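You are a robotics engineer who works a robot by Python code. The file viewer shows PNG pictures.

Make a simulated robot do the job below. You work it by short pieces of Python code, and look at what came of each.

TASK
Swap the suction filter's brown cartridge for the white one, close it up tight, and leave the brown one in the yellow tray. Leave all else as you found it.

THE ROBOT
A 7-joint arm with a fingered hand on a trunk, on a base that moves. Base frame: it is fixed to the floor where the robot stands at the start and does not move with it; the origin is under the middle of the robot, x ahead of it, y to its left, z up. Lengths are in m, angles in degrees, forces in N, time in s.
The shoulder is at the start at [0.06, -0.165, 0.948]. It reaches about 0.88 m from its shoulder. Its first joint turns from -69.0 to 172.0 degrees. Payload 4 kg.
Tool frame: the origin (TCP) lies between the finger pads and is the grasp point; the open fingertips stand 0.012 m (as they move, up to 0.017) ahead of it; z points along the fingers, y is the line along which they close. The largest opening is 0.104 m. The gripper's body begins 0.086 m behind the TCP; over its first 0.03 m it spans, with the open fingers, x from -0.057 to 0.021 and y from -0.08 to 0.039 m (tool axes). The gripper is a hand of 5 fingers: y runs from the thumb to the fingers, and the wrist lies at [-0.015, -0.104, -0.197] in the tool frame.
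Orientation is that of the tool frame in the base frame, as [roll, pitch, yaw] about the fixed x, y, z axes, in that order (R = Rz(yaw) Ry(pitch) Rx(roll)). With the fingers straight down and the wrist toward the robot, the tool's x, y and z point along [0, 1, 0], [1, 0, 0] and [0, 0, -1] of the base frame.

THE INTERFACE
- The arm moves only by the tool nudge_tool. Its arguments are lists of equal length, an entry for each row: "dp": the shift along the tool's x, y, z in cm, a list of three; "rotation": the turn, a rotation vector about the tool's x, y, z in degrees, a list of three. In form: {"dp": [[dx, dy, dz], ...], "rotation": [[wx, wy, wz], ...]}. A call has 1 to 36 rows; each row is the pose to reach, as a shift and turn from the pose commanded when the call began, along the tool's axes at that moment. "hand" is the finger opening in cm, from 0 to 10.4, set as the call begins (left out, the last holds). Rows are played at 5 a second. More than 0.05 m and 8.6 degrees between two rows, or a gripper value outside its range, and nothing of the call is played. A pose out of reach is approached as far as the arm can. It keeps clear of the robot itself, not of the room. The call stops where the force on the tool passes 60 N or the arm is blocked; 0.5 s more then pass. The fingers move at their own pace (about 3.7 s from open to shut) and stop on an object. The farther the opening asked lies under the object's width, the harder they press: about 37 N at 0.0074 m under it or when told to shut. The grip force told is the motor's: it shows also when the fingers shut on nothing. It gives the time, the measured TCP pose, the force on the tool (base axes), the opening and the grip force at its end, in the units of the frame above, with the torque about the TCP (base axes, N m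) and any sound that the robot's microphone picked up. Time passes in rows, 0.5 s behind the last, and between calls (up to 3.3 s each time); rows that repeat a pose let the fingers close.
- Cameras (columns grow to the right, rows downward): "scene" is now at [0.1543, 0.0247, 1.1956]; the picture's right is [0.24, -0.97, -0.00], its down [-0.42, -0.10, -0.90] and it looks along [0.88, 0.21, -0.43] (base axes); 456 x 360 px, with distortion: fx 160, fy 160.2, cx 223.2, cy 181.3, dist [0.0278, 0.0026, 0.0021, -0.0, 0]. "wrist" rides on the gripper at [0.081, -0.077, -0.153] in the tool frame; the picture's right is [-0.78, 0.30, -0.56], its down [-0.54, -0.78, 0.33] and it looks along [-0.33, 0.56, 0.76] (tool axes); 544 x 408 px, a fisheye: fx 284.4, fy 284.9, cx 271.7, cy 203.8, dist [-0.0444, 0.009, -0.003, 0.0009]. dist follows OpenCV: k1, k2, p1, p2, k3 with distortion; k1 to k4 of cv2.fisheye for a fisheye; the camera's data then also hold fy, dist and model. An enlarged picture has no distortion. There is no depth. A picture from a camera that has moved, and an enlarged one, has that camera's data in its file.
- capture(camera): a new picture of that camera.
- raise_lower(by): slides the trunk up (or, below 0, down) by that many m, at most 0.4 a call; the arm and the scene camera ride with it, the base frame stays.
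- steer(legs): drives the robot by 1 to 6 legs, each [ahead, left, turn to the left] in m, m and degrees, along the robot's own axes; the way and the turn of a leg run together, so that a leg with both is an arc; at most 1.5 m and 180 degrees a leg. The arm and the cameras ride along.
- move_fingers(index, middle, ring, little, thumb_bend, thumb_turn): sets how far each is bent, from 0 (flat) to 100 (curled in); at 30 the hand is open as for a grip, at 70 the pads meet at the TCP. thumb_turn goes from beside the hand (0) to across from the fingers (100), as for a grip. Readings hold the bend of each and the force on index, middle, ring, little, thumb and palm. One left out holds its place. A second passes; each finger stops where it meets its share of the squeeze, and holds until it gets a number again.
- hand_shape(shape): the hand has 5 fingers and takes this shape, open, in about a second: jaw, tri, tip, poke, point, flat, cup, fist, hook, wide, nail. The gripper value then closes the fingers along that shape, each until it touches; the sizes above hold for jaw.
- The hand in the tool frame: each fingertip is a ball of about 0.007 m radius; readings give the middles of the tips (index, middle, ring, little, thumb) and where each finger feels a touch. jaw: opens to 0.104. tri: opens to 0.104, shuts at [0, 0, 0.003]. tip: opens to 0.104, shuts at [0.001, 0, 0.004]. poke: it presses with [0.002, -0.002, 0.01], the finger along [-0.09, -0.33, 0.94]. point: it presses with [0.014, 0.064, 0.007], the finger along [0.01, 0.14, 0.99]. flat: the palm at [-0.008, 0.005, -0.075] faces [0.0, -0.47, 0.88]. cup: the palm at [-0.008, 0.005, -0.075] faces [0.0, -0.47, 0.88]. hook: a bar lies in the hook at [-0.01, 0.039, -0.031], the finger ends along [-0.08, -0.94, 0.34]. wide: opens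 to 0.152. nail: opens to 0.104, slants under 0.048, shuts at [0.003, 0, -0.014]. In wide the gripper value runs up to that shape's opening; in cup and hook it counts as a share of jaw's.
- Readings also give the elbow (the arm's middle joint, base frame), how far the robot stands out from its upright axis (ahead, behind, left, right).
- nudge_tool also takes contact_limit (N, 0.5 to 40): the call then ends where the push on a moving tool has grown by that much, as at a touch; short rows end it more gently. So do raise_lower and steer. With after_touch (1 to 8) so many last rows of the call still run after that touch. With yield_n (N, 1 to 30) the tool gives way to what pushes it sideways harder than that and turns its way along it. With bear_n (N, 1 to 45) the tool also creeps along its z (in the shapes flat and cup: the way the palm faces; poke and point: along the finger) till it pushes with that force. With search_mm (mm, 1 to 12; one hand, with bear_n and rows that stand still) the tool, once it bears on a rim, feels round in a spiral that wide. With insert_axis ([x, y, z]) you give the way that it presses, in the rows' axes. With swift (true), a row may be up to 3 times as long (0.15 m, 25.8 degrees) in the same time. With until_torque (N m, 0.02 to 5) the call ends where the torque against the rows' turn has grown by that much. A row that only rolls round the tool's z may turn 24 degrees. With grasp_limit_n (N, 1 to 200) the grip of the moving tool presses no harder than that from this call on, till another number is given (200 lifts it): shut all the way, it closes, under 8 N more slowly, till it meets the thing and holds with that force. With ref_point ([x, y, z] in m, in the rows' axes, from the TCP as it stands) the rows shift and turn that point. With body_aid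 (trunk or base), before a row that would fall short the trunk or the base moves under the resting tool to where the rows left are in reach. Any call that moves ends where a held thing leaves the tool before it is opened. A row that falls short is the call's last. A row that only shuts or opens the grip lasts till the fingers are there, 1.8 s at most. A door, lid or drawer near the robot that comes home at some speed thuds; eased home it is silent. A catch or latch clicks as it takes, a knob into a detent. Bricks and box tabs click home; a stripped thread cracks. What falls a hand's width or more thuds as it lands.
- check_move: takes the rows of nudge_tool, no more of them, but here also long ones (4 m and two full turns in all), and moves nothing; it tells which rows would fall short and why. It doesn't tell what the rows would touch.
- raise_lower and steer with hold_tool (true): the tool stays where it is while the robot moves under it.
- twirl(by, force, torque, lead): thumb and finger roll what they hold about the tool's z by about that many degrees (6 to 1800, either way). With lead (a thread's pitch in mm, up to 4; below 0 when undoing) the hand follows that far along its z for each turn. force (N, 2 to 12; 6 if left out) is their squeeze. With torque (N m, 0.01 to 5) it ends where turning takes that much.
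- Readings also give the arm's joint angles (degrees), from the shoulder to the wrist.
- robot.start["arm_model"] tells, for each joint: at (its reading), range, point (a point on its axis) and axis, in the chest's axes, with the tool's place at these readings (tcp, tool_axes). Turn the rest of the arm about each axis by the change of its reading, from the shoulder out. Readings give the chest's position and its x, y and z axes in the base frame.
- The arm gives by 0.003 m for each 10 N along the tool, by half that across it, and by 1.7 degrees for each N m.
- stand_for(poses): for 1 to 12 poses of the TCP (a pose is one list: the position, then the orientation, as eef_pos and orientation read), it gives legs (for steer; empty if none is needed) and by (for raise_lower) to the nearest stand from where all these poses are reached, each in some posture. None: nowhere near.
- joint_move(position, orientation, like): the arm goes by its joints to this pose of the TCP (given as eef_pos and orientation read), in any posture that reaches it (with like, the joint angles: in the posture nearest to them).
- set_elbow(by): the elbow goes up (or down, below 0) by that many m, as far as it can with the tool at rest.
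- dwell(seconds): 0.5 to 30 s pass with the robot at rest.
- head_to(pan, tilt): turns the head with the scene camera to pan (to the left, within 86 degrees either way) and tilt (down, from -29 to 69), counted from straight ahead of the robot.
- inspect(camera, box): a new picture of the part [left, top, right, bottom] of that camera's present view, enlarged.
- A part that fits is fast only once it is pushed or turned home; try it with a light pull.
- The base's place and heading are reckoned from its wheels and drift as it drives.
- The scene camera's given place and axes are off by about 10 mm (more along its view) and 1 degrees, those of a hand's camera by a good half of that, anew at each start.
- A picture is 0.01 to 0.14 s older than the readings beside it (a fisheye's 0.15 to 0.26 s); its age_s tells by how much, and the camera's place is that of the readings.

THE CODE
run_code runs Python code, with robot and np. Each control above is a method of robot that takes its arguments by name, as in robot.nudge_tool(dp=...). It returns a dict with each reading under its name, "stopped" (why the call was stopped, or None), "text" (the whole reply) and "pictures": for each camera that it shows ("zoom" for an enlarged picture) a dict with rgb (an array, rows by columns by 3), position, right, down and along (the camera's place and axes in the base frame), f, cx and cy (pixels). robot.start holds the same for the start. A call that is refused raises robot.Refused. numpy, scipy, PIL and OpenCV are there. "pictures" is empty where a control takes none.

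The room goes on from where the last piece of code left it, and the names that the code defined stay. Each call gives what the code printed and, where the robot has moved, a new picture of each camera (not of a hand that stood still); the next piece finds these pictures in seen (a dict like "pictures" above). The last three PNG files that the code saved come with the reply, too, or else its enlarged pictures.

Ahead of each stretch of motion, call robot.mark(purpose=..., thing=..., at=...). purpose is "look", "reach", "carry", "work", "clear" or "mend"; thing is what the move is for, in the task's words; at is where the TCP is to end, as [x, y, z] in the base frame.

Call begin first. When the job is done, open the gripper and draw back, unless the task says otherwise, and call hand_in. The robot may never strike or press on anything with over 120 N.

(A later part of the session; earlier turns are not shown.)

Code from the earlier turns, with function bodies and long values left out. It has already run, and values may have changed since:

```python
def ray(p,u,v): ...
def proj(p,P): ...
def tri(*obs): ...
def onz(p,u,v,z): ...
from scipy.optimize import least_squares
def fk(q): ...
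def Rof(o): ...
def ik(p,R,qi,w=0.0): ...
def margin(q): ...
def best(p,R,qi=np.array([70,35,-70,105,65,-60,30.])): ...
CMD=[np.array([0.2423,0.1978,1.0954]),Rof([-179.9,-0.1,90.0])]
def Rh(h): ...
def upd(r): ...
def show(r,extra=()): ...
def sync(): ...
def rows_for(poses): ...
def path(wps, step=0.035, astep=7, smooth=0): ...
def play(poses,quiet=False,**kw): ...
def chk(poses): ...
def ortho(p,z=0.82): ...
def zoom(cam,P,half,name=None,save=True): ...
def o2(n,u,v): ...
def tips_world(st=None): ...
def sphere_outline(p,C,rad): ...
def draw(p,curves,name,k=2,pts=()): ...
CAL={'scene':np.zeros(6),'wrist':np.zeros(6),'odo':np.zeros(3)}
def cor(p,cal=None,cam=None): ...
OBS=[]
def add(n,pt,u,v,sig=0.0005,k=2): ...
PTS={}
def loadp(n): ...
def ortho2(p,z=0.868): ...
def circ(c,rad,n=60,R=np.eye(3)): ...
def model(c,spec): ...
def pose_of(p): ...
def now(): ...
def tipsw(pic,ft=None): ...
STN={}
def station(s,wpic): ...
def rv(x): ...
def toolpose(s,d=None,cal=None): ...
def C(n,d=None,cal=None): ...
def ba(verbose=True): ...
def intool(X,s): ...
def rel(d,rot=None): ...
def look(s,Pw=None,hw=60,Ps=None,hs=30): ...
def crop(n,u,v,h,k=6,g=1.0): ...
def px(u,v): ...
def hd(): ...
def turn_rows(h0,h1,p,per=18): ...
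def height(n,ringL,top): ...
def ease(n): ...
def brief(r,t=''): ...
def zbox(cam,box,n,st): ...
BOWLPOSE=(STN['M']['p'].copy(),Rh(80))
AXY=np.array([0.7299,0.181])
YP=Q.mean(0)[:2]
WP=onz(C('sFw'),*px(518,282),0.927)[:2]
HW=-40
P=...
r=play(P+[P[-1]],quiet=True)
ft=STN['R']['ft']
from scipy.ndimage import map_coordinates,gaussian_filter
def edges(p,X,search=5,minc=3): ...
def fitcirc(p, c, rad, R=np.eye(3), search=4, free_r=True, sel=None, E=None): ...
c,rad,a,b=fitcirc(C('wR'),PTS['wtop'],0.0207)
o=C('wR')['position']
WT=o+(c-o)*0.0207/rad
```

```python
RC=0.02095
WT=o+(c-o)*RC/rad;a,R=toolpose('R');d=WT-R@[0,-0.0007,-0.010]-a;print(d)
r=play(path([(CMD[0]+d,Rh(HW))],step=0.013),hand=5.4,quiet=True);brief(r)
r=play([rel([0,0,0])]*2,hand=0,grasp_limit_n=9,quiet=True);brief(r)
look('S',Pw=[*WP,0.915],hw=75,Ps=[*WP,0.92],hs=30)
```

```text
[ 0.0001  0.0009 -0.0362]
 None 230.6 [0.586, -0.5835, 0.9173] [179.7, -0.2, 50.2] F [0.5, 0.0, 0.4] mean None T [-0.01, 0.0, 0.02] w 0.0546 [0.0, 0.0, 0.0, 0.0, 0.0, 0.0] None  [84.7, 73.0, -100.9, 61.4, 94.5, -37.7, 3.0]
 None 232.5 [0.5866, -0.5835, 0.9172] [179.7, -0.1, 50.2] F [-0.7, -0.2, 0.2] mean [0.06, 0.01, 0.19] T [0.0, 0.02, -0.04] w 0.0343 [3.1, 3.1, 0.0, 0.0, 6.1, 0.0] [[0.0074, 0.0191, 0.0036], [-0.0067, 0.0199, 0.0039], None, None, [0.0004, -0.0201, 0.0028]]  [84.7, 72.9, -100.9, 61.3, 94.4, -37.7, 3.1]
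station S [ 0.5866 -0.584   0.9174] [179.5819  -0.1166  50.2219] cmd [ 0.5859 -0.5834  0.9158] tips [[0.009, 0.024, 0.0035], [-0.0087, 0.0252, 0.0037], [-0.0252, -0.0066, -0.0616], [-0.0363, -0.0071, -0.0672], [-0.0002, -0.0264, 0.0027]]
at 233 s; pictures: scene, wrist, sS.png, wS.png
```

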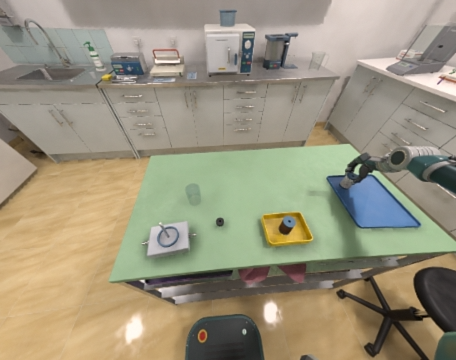

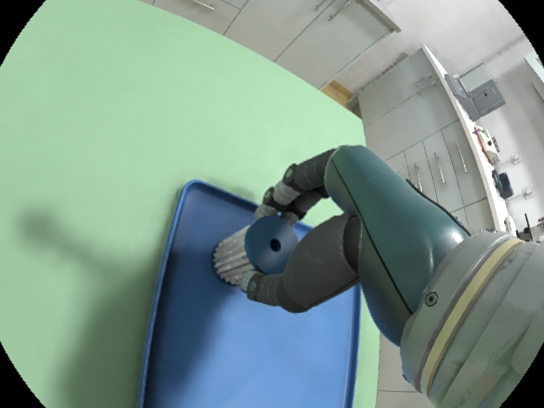

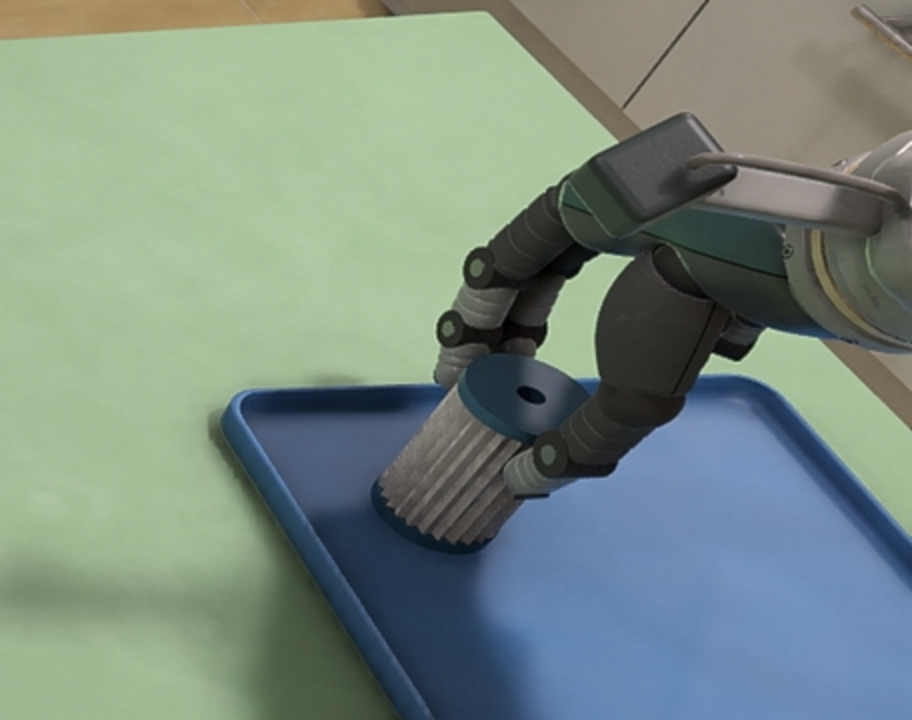

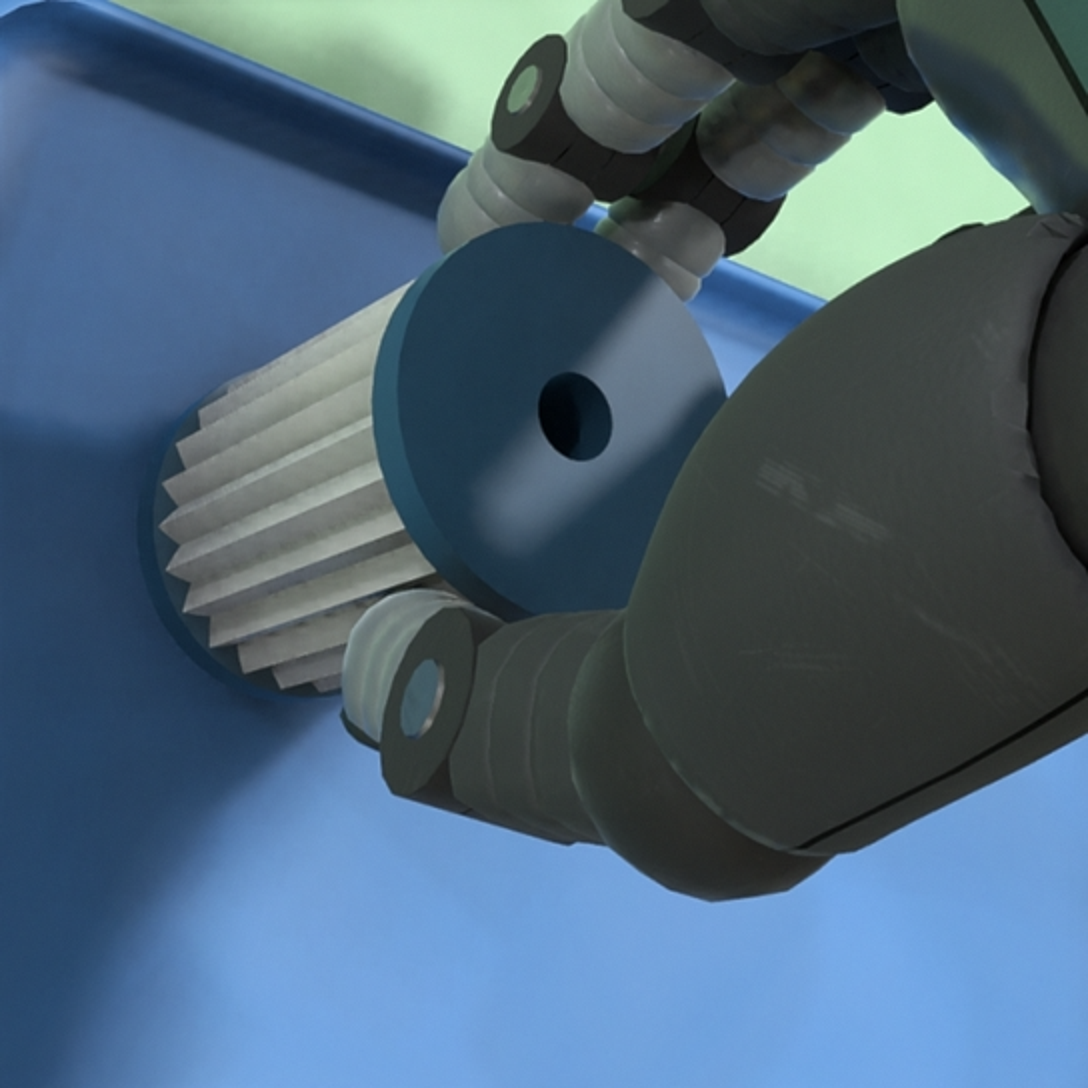

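```python
robot.mark(purpose='carry',thing="white cartridge",at=[*AXY,0.952])
b=CMD[0][:2]
P=path([([*b,0.98],Rh(HW)),([0.64,-0.45,1.05],Rh(-20)),([0.72,-0.15,1.08],Rh(35)),([*AXY,1.082],Rh(80)),([*AXY,1.054],Rh(80))],step=0.036,smooth=0.9)
chk(P+[P[-1]]*2)
r=play(P+[P[-1]]*2,quiet=True);brief(r)
look('T',Pw=[*AXY,1.025],hw=75,Ps=[*AXY,1.02],hs=30)
```

```text
32 rows: every row is in reach
fingertips at the last pose, as now bent (base frame): [[0.725, 0.208, 1.048], [0.743, 0.206, 1.048], [0.753, 0.172, 1.115], [0.764, 0.17, 1.12], [0.725, 0.157, 1.05]]
 None 239.8 [0.7294, 0.1828, 1.0527] [-179.9, 0.4, 169.8] F [-0.6, -0.2, -0.2] mean [0.09, 0.25, -0.15] T [0.05, -0.02, -0.03] w 0.0335 [3.6, 3.8, 0.0, 0.0, 7.4, 0.0] [[0.0056, 0.0194, 0.004], [-0.0075, 0.0193, 0.0042], None, None, [0.0, -0.0213, 0.0027]]  [97.4, 17.3, -90.7, 105.2, 109.5, -54.7, -21.7]
station T [0.7294 0.1829 1.0525] [-179.8464    0.4079  169.764 ] cmd [0.7299 0.181  1.054 ] tips [[0.0093, 0.023, 0.0031], [-0.0088, 0.0243, 0.0051], [-0.0252, -0.0052, -0.0666], [-0.0365, -0.0057, -0.0702], [-0.0002, -0.0264, 0.0027]]
at 240 s; pictures: scene, wrist, sT.png, wT.png
```

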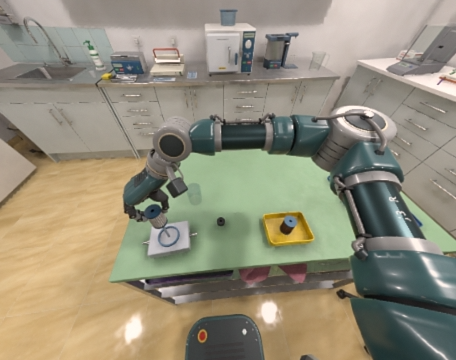

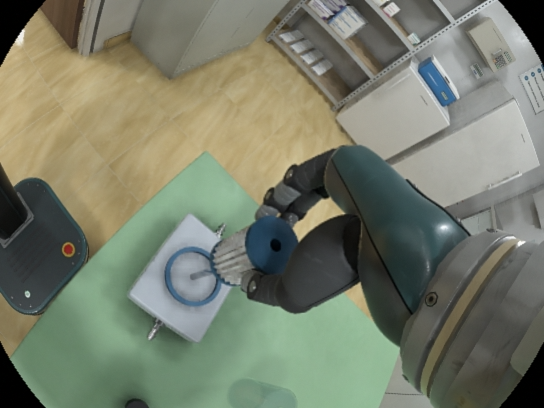

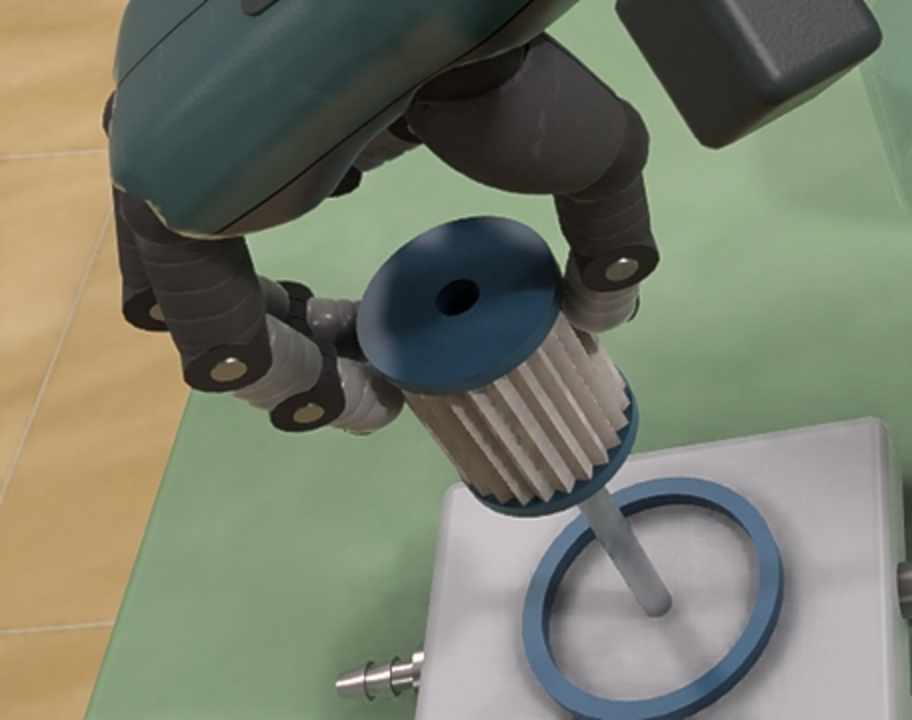

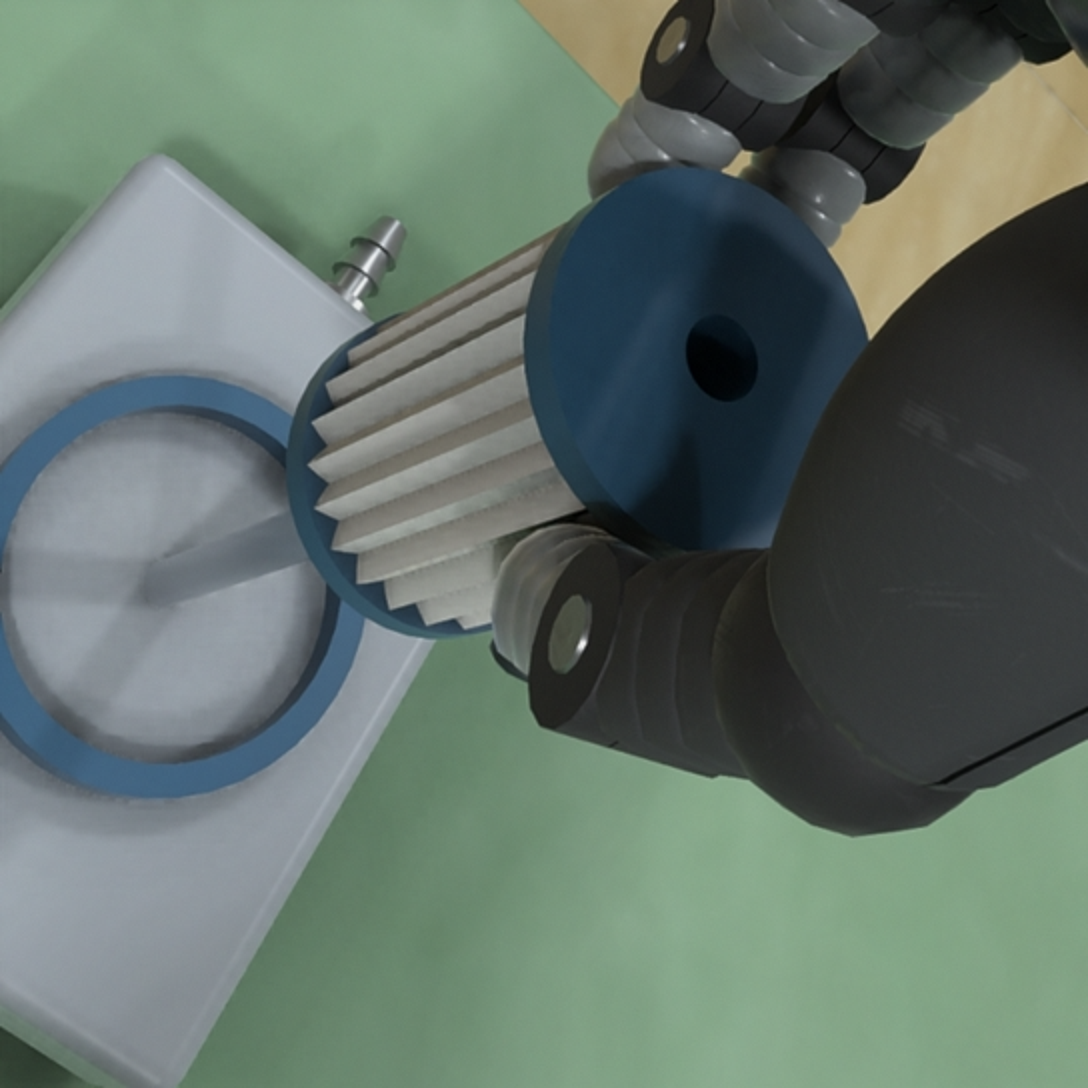

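```python
def fit_at(n,uv,z,rad,free_r=True,search=4,sel=None):
    p=C(n);return fitcirc(p,onz(p,*px(*uv),z),rad,search=search,free_r=free_r,sel=sel)
# seat ring: size and height from the settled views
for n in ('wJ','wF2','wI2','sI2','sJ'):
    for z in (0.904,0.906):
        print(n,z,*fitcirc(C(n),[*AXY,z],0.0293,search=4),'|',*fitcirc(C(n),[*AXY,z],0.0347,search=4))
def bydepth(n,uv,z,rad):
    c,r_,a,b=fit_at(n,uv,z,rad);o=C(n)['position'];return o+(c-o)*rad/r_,a,b
print('top wT',*bydepth('wT',(722,358),1.064,RC));print('top wP',*bydepth('wP',(741,378),1.066,RC));print('top wO',*bydepth('wO',(530,418),0.962,RC))
print('tri',tri((C('wT'),*px(722,358)),(C('sT'),*px(457,297))))
```

```text
wJ 0.904 [0.7298 0.1807 0.904 ] 0.02977474788755032 71 61 | [0.7297 0.1807 0.904 ] 0.03503069756807192 78 71
wJ 0.906 [0.7291 0.1802 0.906 ] 0.02956003574493782 74 61 | [0.7291 0.1802 0.906 ] 0.03478485376988403 78 71
wF2 0.904 [0.7294 0.1815 0.904 ] 0.029636796030991383 78 53 | [0.7294 0.1815 0.904 ] 0.034892129778174866 93 86
wF2 0.906 [0.7303 0.1814 0.906 ] 0.02941993728324931 79 54 | [0.7303 0.1814 0.906 ] 0.034614314523000775 94 87
wI2 0.904 [0.7302 0.1816 0.904 ] 0.029578261346621313 89 81 | [0.7302 0.1816 0.904 ] 0.03482045860064506 91 85
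wI2 0.906 [0.7284 0.1783 0.906 ] 0.029031891310208145 44 27 | [0.7282 0.178  0.906 ] 0.034280322260624406 91 84
sI2 0.904 [0.7302 0.1812 0.904 ] 0.029828113651485647 88 75 | [0.7301 0.1811 0.904 ] 0.03507979082251479 89 80
sI2 0.906 [0.7291 0.181  0.906 ] 0.02970982962942997 88 74 | [0.729  0.1809 0.906 ] 0.03494269355976893 89 80
sJ 0.904 [0.7302 0.1813 0.904 ] 0.029778831871622283 86 64 | [0.7302 0.1813 0.904 ] 0.03506070104758607 90 74
sJ 0.906 [0.7291 0.1811 0.906 ] 0.029662990675924313 86 63 | [0.7291 0.1811 0.906 ] 0.03492012951251466 89 75
top wT [0.7312 0.1843 1.0607] 74 70
top wP [0.7302 0.1799 1.0648] 77 76
top wO [0.7295 0.1827 0.9613] 79 75
tri (array([0.7295, 0.1828, 1.0634]), [0.0003, 0.0003])
at 240 s; pictures: none, as the robot has not moved
```

```python
for n,sel in (('wO',lambda u,v:u<260),('wN',lambda u,v:u<260),('sO',lambda u,v:v>470),('sN',lambda u,v:v>470)):
    t=fitcirc(C(n),PTS['ctop'],RC,search=8)[0]
    for Hc in (0.062,0.064): 
        c,r_,a,b=fitcirc(C(n),t-[0,0,Hc],RC,search=3,free_r=False,sel=sel);print(n,Hc,(c-t)[:2],a,b)
def align(s,uvw,uvs,ztop,Hc,selw,sels,show_=True):
    ims=[]
    for n,uv,sel in (('w'+s,uvw,selw),('s'+s,uvs,sels)):
        ring=fitcirc(C(n),[*AXY,0.904],0.0349,search=7);t=fit_at(n,uv,ztop,RC);bt=fitcirc(C(n),t[0]-[0,0,Hc],RC,search=5,free_r=False,sel=sel)
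        print(n,'ring',*ring,'| top-ring',(t[0]-ring[0])[:2]*1000,*t[1:],'| bottom-ring',(bt[0]-ring[0])[:2]*1000,*bt[2:])
        draw(C(n),[circ(ring[0],ring[1]),circ(t[0],t[1]),circ(bt[0],RC),circ(bt[0],0.0045),circ([*ring[0][:2],bt[0][2]],0.004)],n+'_fit')
align('T',(722,358),(457,297),1.0636,0.063,lambda u,v:u<470 and v>330,lambda u,v:v>420)
```

```text
wO 0.062 [-0.0004 -0.0009] 55 50
wO 0.064 [ 0.0003 -0.0004] 56 49
wN 0.062 [-0.0009 -0.0001] 38 23
wN 0.064 [-0.0005  0.0005] 51 40
sO 0.062 [-0.0007 -0.0003] 56 47
sO 0.064 [ 0.0003 -0.0001] 57 50
sN 0.062 [-0.0008 -0.0002] 56 49
sN 0.064 [0.0002 0.    ] 57 51
wT ring [0.7296 0.1797 0.904 ] 0.03485758585535778 73 67 | top-ring [-0.2869  3.25  ] 0.020555689187877157 74 71 | bottom-ring [-0.4538  1.7774] 50 47
sT ring [0.73   0.1811 0.904 ] 0.03504654010766738 103 96 | top-ring [-1.0957  1.5029] 0.020937780389115274 114 95 | bottom-ring [-1.7738  0.3866] 56 45
at 240 s; pictures: wT_fit.png, sT_fit.png
```

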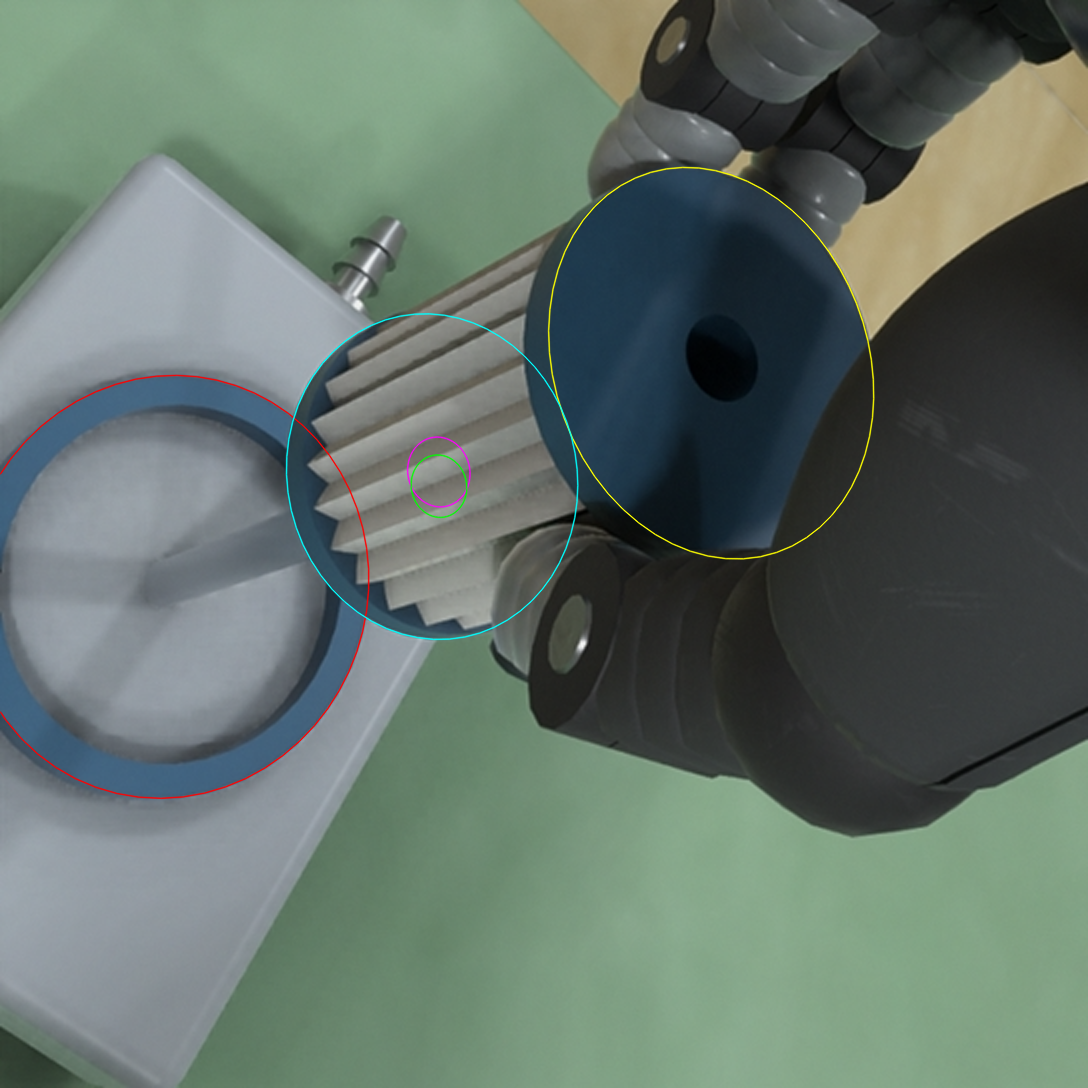

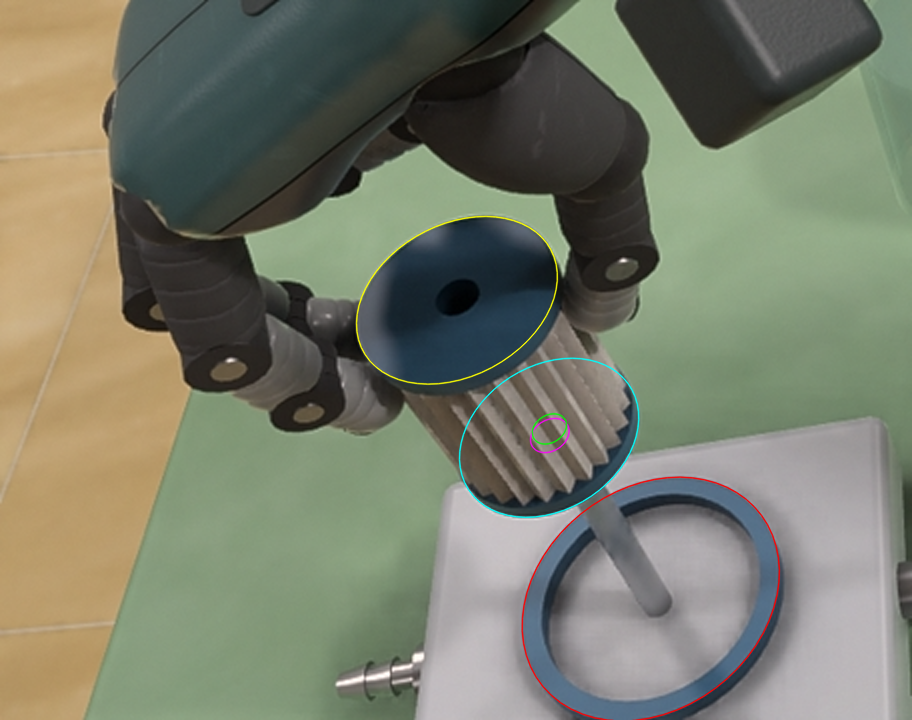

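```python
r=upd(robot.dwell(seconds=0.6));brief(r)
look('U',Pw=[*AXY,1.025],hw=75,Ps=[*AXY,1.02],hs=30)
def uv2(n,X): return (proj(C(n),X)[0]+0.5)*2-0.5
Xt=intool(onz(C('wT'),*px(722,358),1.0636),'T');a,R=toolpose('U');X=a+R@Xt;print(Xt)
align('U',uv2('wU',X),uv2('sU',X),X[2],0.0636,lambda u,v:u<470 and v>330,lambda u,v:v>420)
```

```text
None 240.4 [0.7295, 0.1828, 1.0527] [-179.9, 0.4, 169.8] F [0.1, -1.2, 0.1] mean [0.33, -0.12, -0.53] T [-0.02, 0.01, 0.02] w 0.0335 [3.5, 3.8, 0.0, 0.0, 7.4, 0.0] [[0.0059, 0.0182, 0.0044], [-0.0071, 0.0204, 0.0037], None, None, [0.0004, -0.0213, 0.0028]]  [97.4, 17.3, -90.7, 105.2, 109.5, -54.7, -21.7]
station U [0.7295 0.183  1.0525] [-179.8507    0.4094  169.7627] cmd [0.7299 0.181  1.054 ] tips [[0.0093, 0.023, 0.0031], [-0.0088, 0.0243, 0.0051], [-0.0252, -0.0052, -0.0666], [-0.0365, -0.0057, -0.0702], [-0.0002, -0.0264, 0.0027]]
[-0.0003 -0.     -0.0111]
wU ring [0.7303 0.181  0.904 ] 0.035017181224501974 80 68 | top-ring [-0.9011  2.007 ] 0.02055029368882664 77 73 | bottom-ring [-0.861   0.6777] 51 48
sU ring [0.7301 0.1811 0.904 ] 0.035043166661693936 101 94 | top-ring [-1.0665  1.4543] 0.020957937095540047 115 93 | bottom-ring [-1.3811  0.4105] 58 46
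at 240 s; pictures: scene, wrist, wU.png, wU_fit.png, sU_fit.png
```

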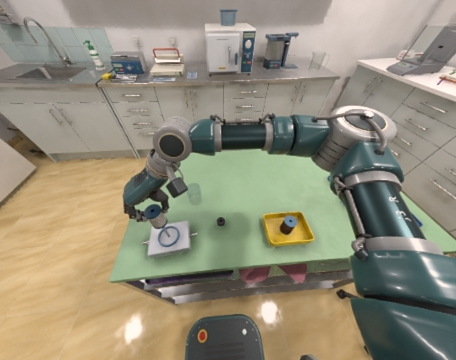

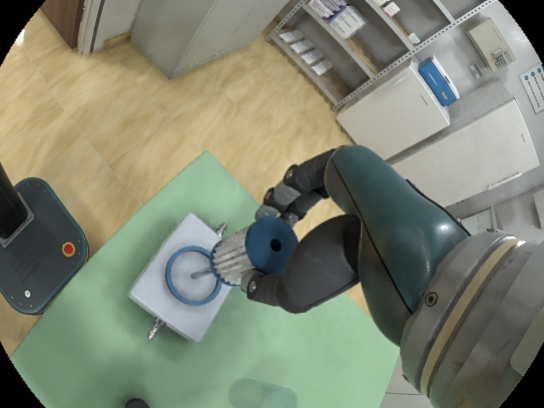

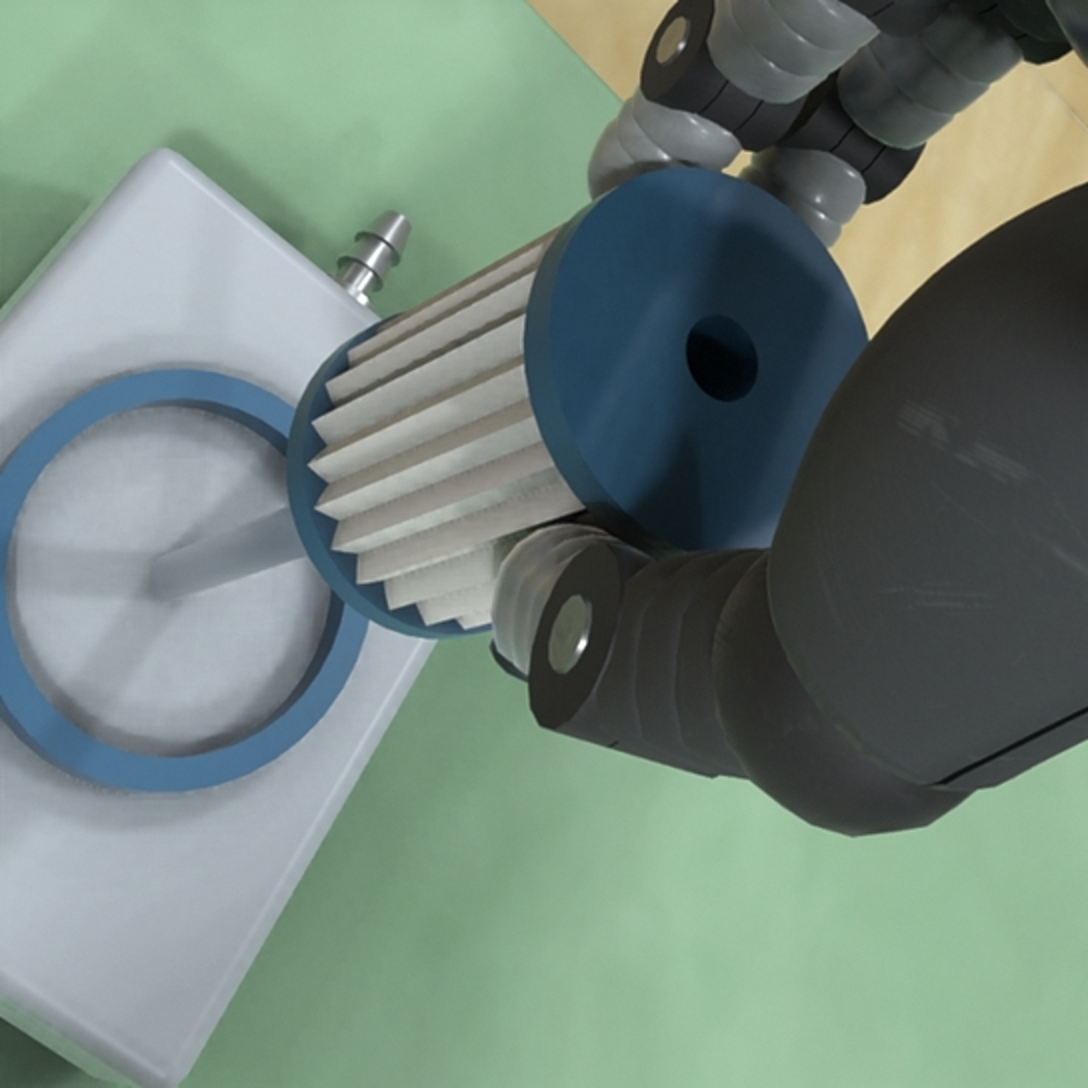

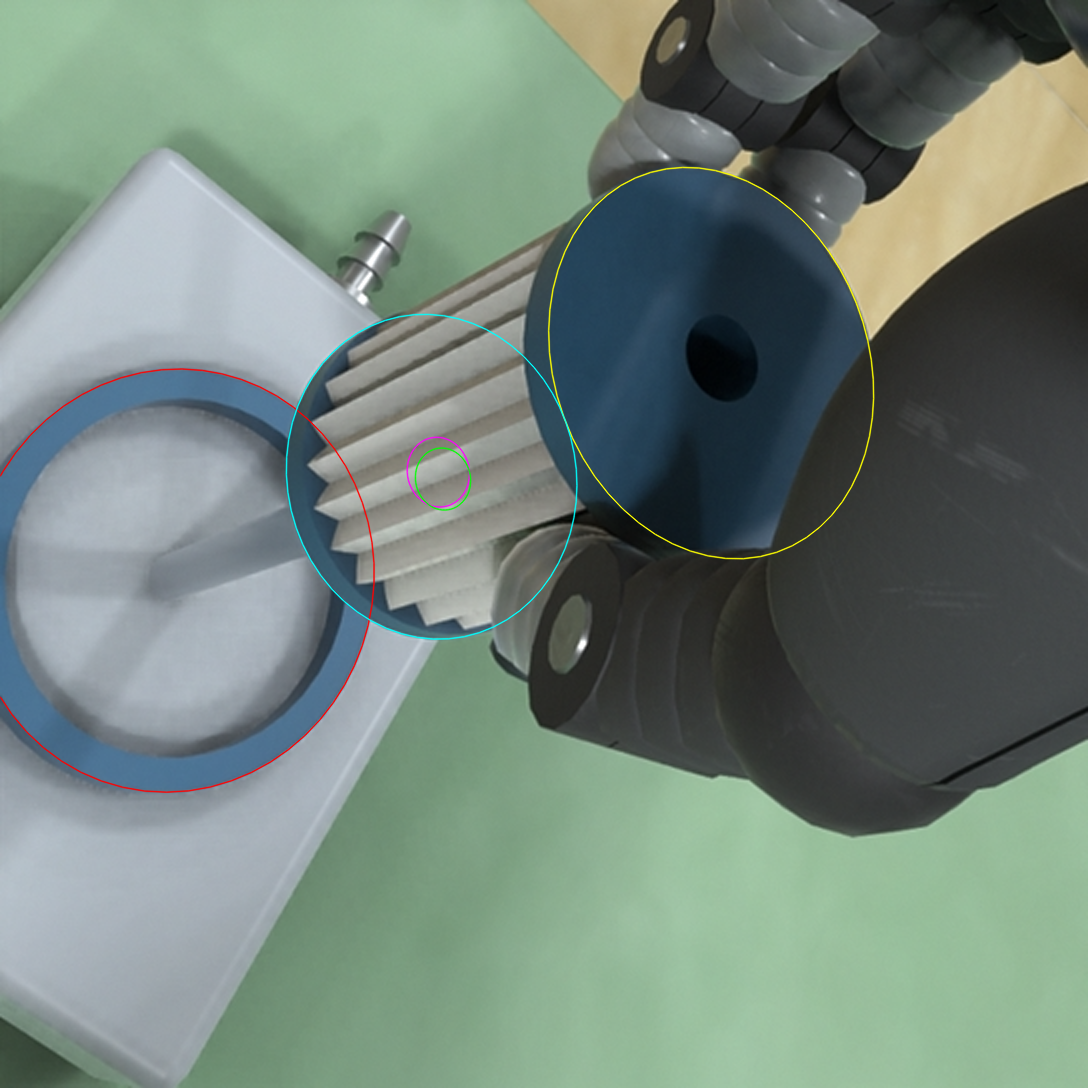

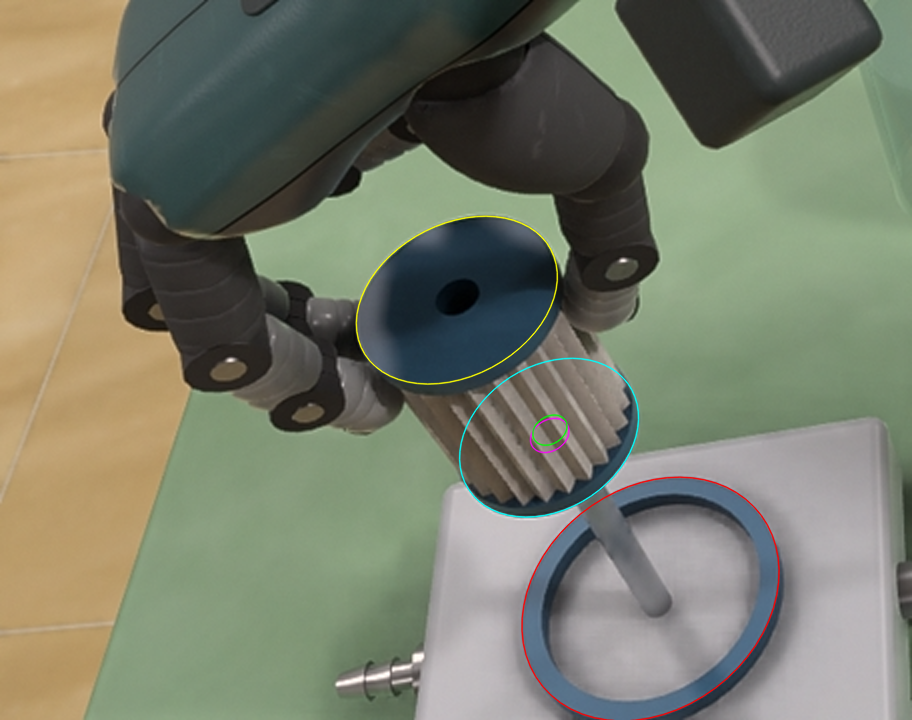

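```python
p=CMD[0]+[0.0008,-0.0007,0]
P=[(p-[0,0,d],Rh(80)) for d in np.arange(0.002,0.0201,0.002)]
r=play(P,contact_limit=2.5,quiet=True);brief(r)
look('V',Pw=[*AXY,1.01],hw=75,Ps=[*AXY,1.01],hs=30)
```

```text
None 242.7 [0.7302, 0.1825, 1.0305] [-179.9, 0.4, 169.8] F [-0.9, -0.7, -0.2] mean None T [0.06, 0.03, 0.01] w 0.0335 [3.7, 4.1, 0.0, 0.0, 7.3, 0.1] [[0.0056, 0.0189, 0.0031], [-0.0067, 0.0202, 0.0038], None, None, [0.0, -0.0214, 0.0032]]  [96.0, 17.3, -92.7, 105.5, 107.7, -52.8, -22.1]
station V [0.7299 0.1827 1.0304] [-179.8487    0.3961  169.7687] cmd [0.7307 0.1803 1.034 ] tips [[0.0093, 0.023, 0.0031], [-0.0088, 0.0243, 0.0051], [-0.0252, -0.0052, -0.0666], [-0.0365, -0.0057, -0.0702], [-0.0002, -0.0264, 0.0027]]
at 243 s; pictures: scene, wrist, sV.png, wV.png
```

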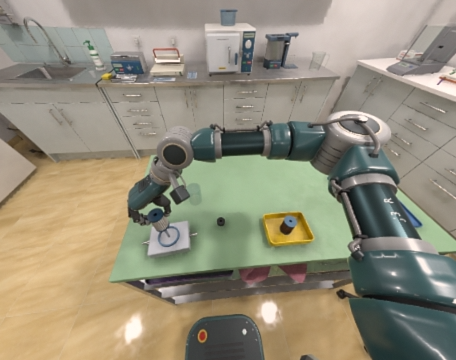

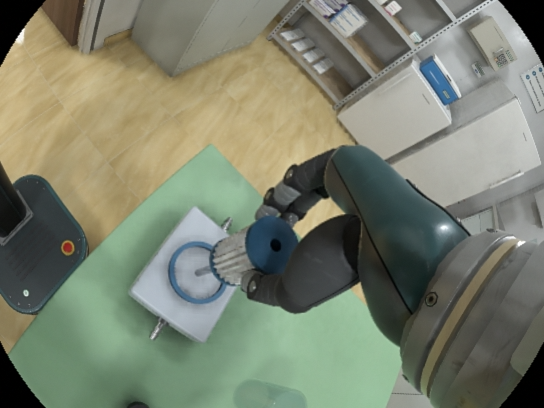

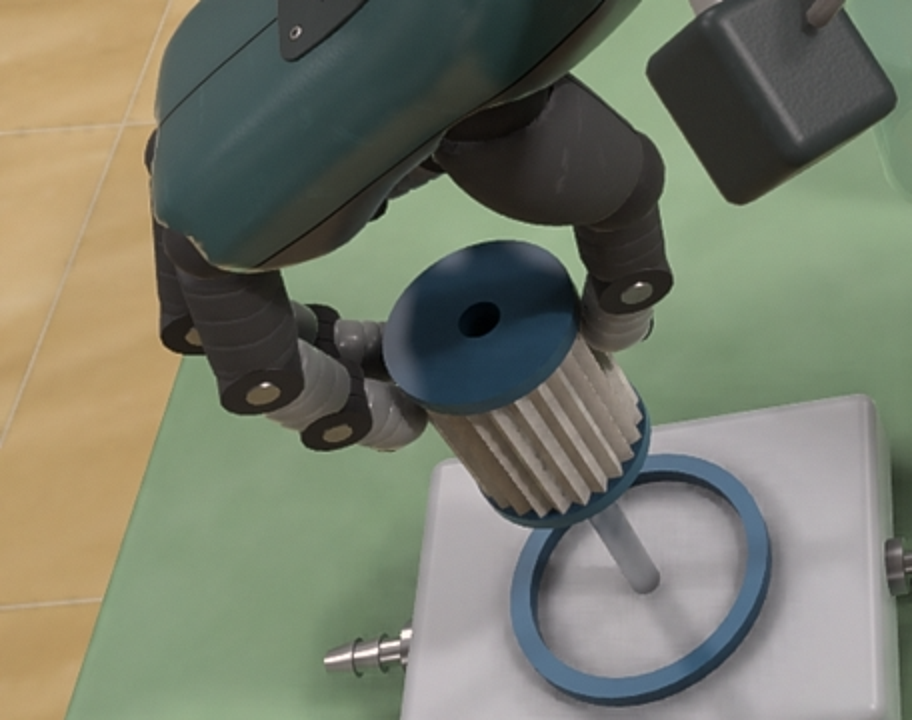

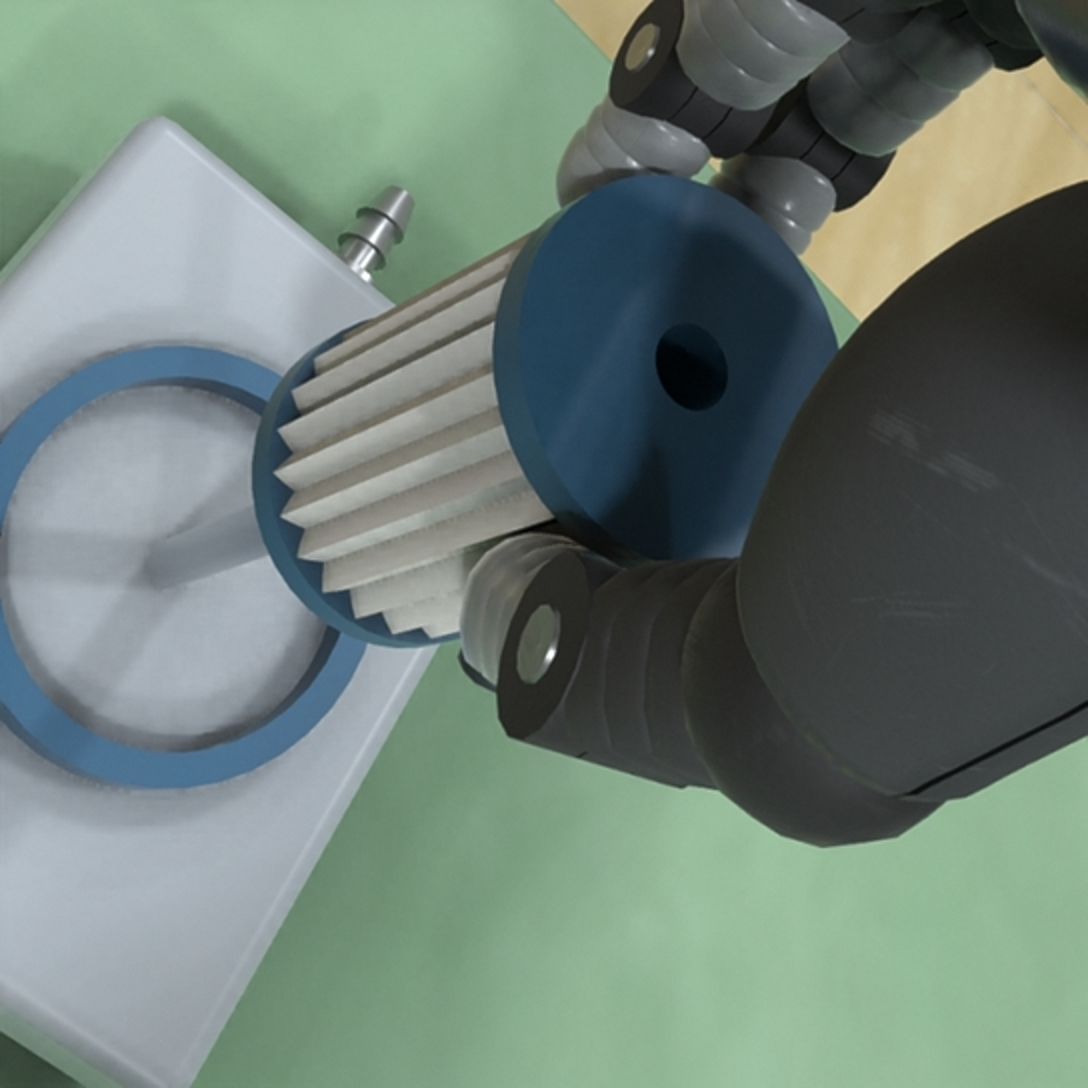

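```python
p=CMD[0].copy()
ds=list(np.arange(0.005,0.0701,0.005))+list(np.arange(0.072,0.0881,0.002))
P=[(p-[0,0.001*min(1,d/0.03),d],Rh(80)) for d in ds]
r=play(P,contact_limit=4,quiet=True);brief(r)
look('W',Pw=[*AXY,0.955],hw=75,hs=30)
print(fitcirc(C('wW'),[*AXY,0.904],0.0349,search=9))
```

```text
stopped in row 22: the force on the tool changed by as much as was asked; the commanded pose now lies on the row's line, as far along as the tool got 247.7 [0.7297, 0.1816, 0.9502] [-179.9, 0.4, 169.8] F [-1.5, 1.2, 1.1] mean None T [0.01, 0.01, 0.0] w 0.0358 [4.7, 4.5, 0.0, 0.0, 8.0, 0.0] [[0.0073, 0.0183, 0.0038], [-0.0073, 0.0185, 0.0034], None, None, [-0.0002, -0.0219, 0.003]]  [89.1, 16.7, -98.9, 104.5, 100.5, -46.6, -23.8]
station W [0.7304 0.1819 0.9503] [-179.8361    0.4608  169.7389] cmd [0.7297 0.1816 0.9502] tips [[0.0093, 0.023, 0.0031], [-0.0096, 0.0234, 0.0029], [-0.0252, -0.0052, -0.0666], [-0.0365, -0.0057, -0.0702], [-0.0007, -0.0274, 0.0028]]
(array([0.7297, 0.1809, 0.904 ]), np.float64(0.035734931909585314), 42, 25)
at 248 s; pictures: scene, wrist, sW.png, wW.png
```

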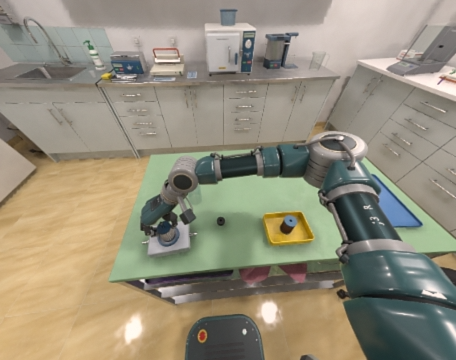

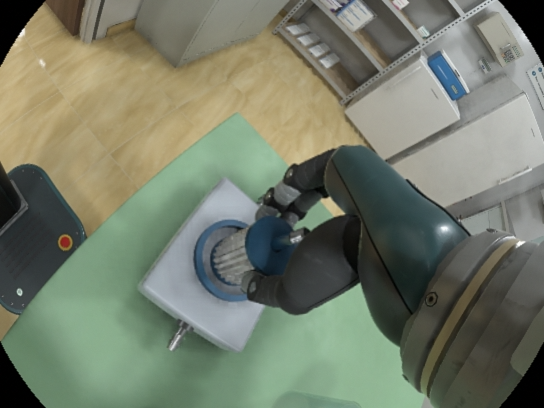

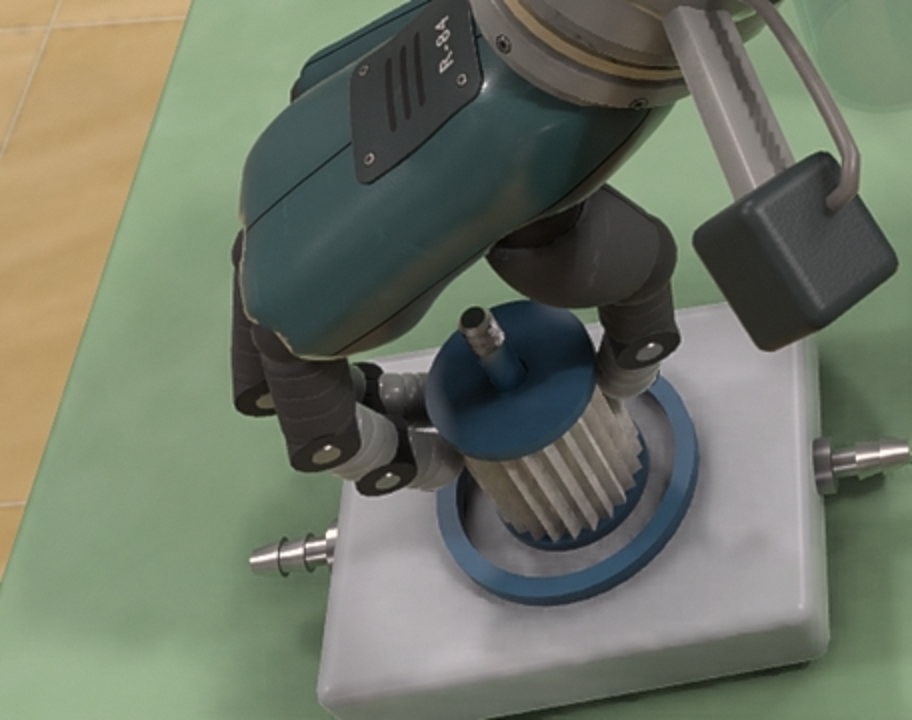

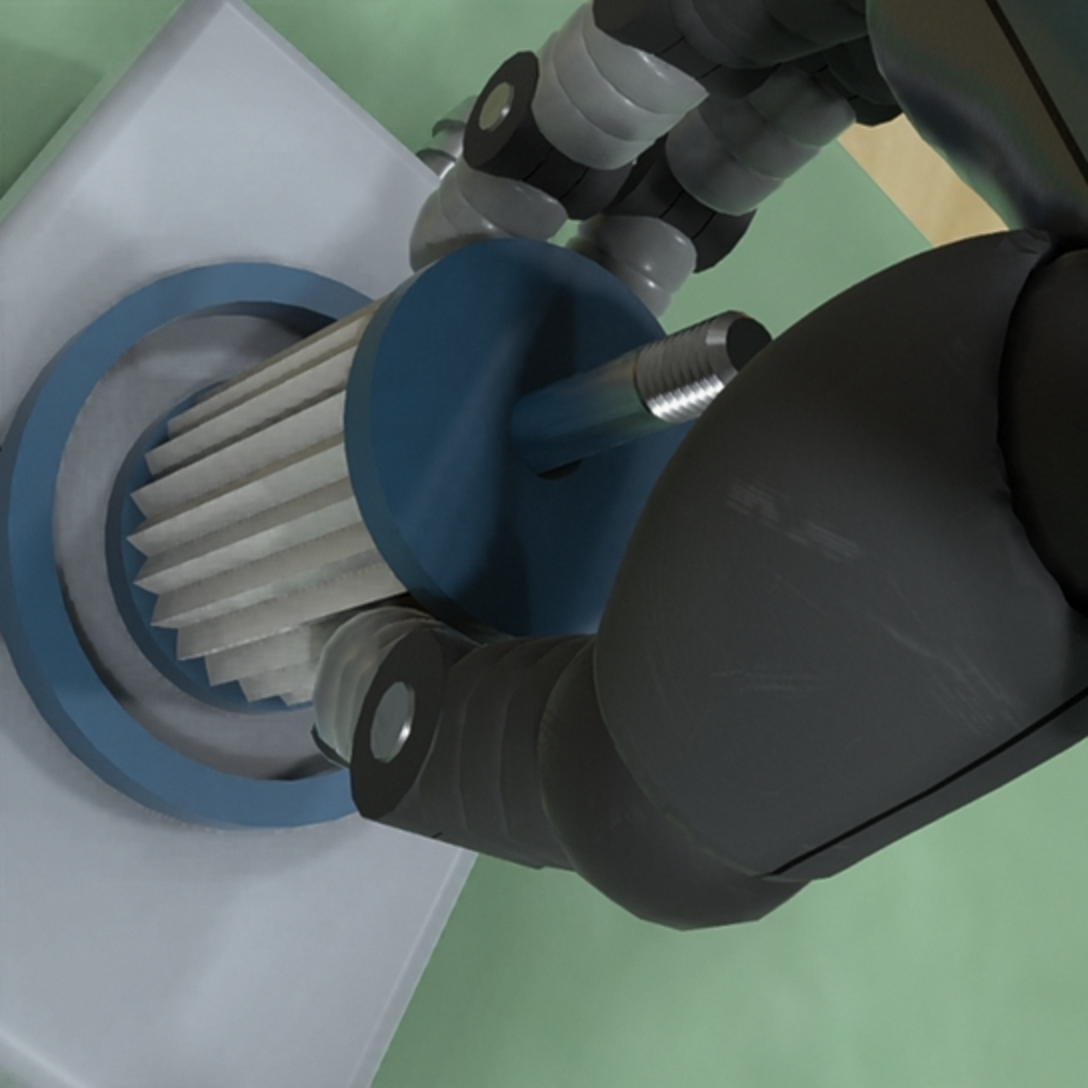

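```python
robot.mark(purpose='clear',thing="white cartridge",at=[*AXY,1.03])
r=play([rel([0,0,0])],hand=7.2,quiet=True);brief(r)
BP=BOWLPOSE[0][:2];b=CMD[0][:2]
robot.mark(purpose='reach',thing="suction filter's bowl",at=[*BP,0.930])
P=path([([*b,1.03],Rh(80)),([*(0.2*b+0.8*BP),1.025],Rh(80)),([*BP,0.995],Rh(80)),([*BP,0.965],Rh(80))],step=0.028,smooth=0.8)
r=play(P+[P[-1]],quiet=True);brief(r)
look('X',Pw=[*BP,0.925],hw=85,Ps=[*BP,0.92],hs=30)
zbox('scene',[136,208,200,258],'sX2','X');print(onz(C('sX2'),*px(397,299),0.962),fitcirc(C('sX2'),PTS['ctop'],RC,search=6),fitcirc(C('sX2'),[*AXY,0.904],0.0349,search=6))
```

```text
None 249.4 [0.7302, 0.1815, 0.9504] [-179.9, 0.4, 169.8] F [-0.4, -0.7, -0.4] mean [-0.42, 0.29, 0.58] T [-0.04, -0.01, 0.0] w 0.071 [0.0, 0.1, 0.0, 0.1, 0.0, 0.0] None  [89.1, 16.7, -98.9, 104.4, 100.5, -46.6, -23.9]
 None 252.6 [0.8519, 0.0399, 0.966] [180.0, -0.1, 170.1] F [0.4, 0.5, -0.1] mean None T [-0.01, 0.0, 0.01] w 0.071 [0.0, 0.0, 0.0, 0.0, 0.1, 0.0] None  [85.1, 17.7, -89.3, 71.2, 117.0, -66.4, -59.5]
station X [0.8528 0.0399 0.9662] [179.9424  -0.0637 170.1086] cmd [0.8502 0.0395 0.965 ] tips [[0.0097, 0.0421, 0.0042], [-0.0098, 0.043, 0.0044], [-0.0253, -0.0065, -0.0545], [-0.0372, -0.0085, -0.0618], [0.0005, -0.0436, 0.0028]]
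[0.7256 0.1804 0.962 ] (array([0.7301, 0.1805, 0.9618]), np.float64(0.021020400793180065), 111, 102) (array([0.7299, 0.1811, 0.904 ]), np.float64(0.03505559872874552), 95, 87)
at 253 s; pictures: scene, wrist, sX.png, wX.png, sX2.png
```

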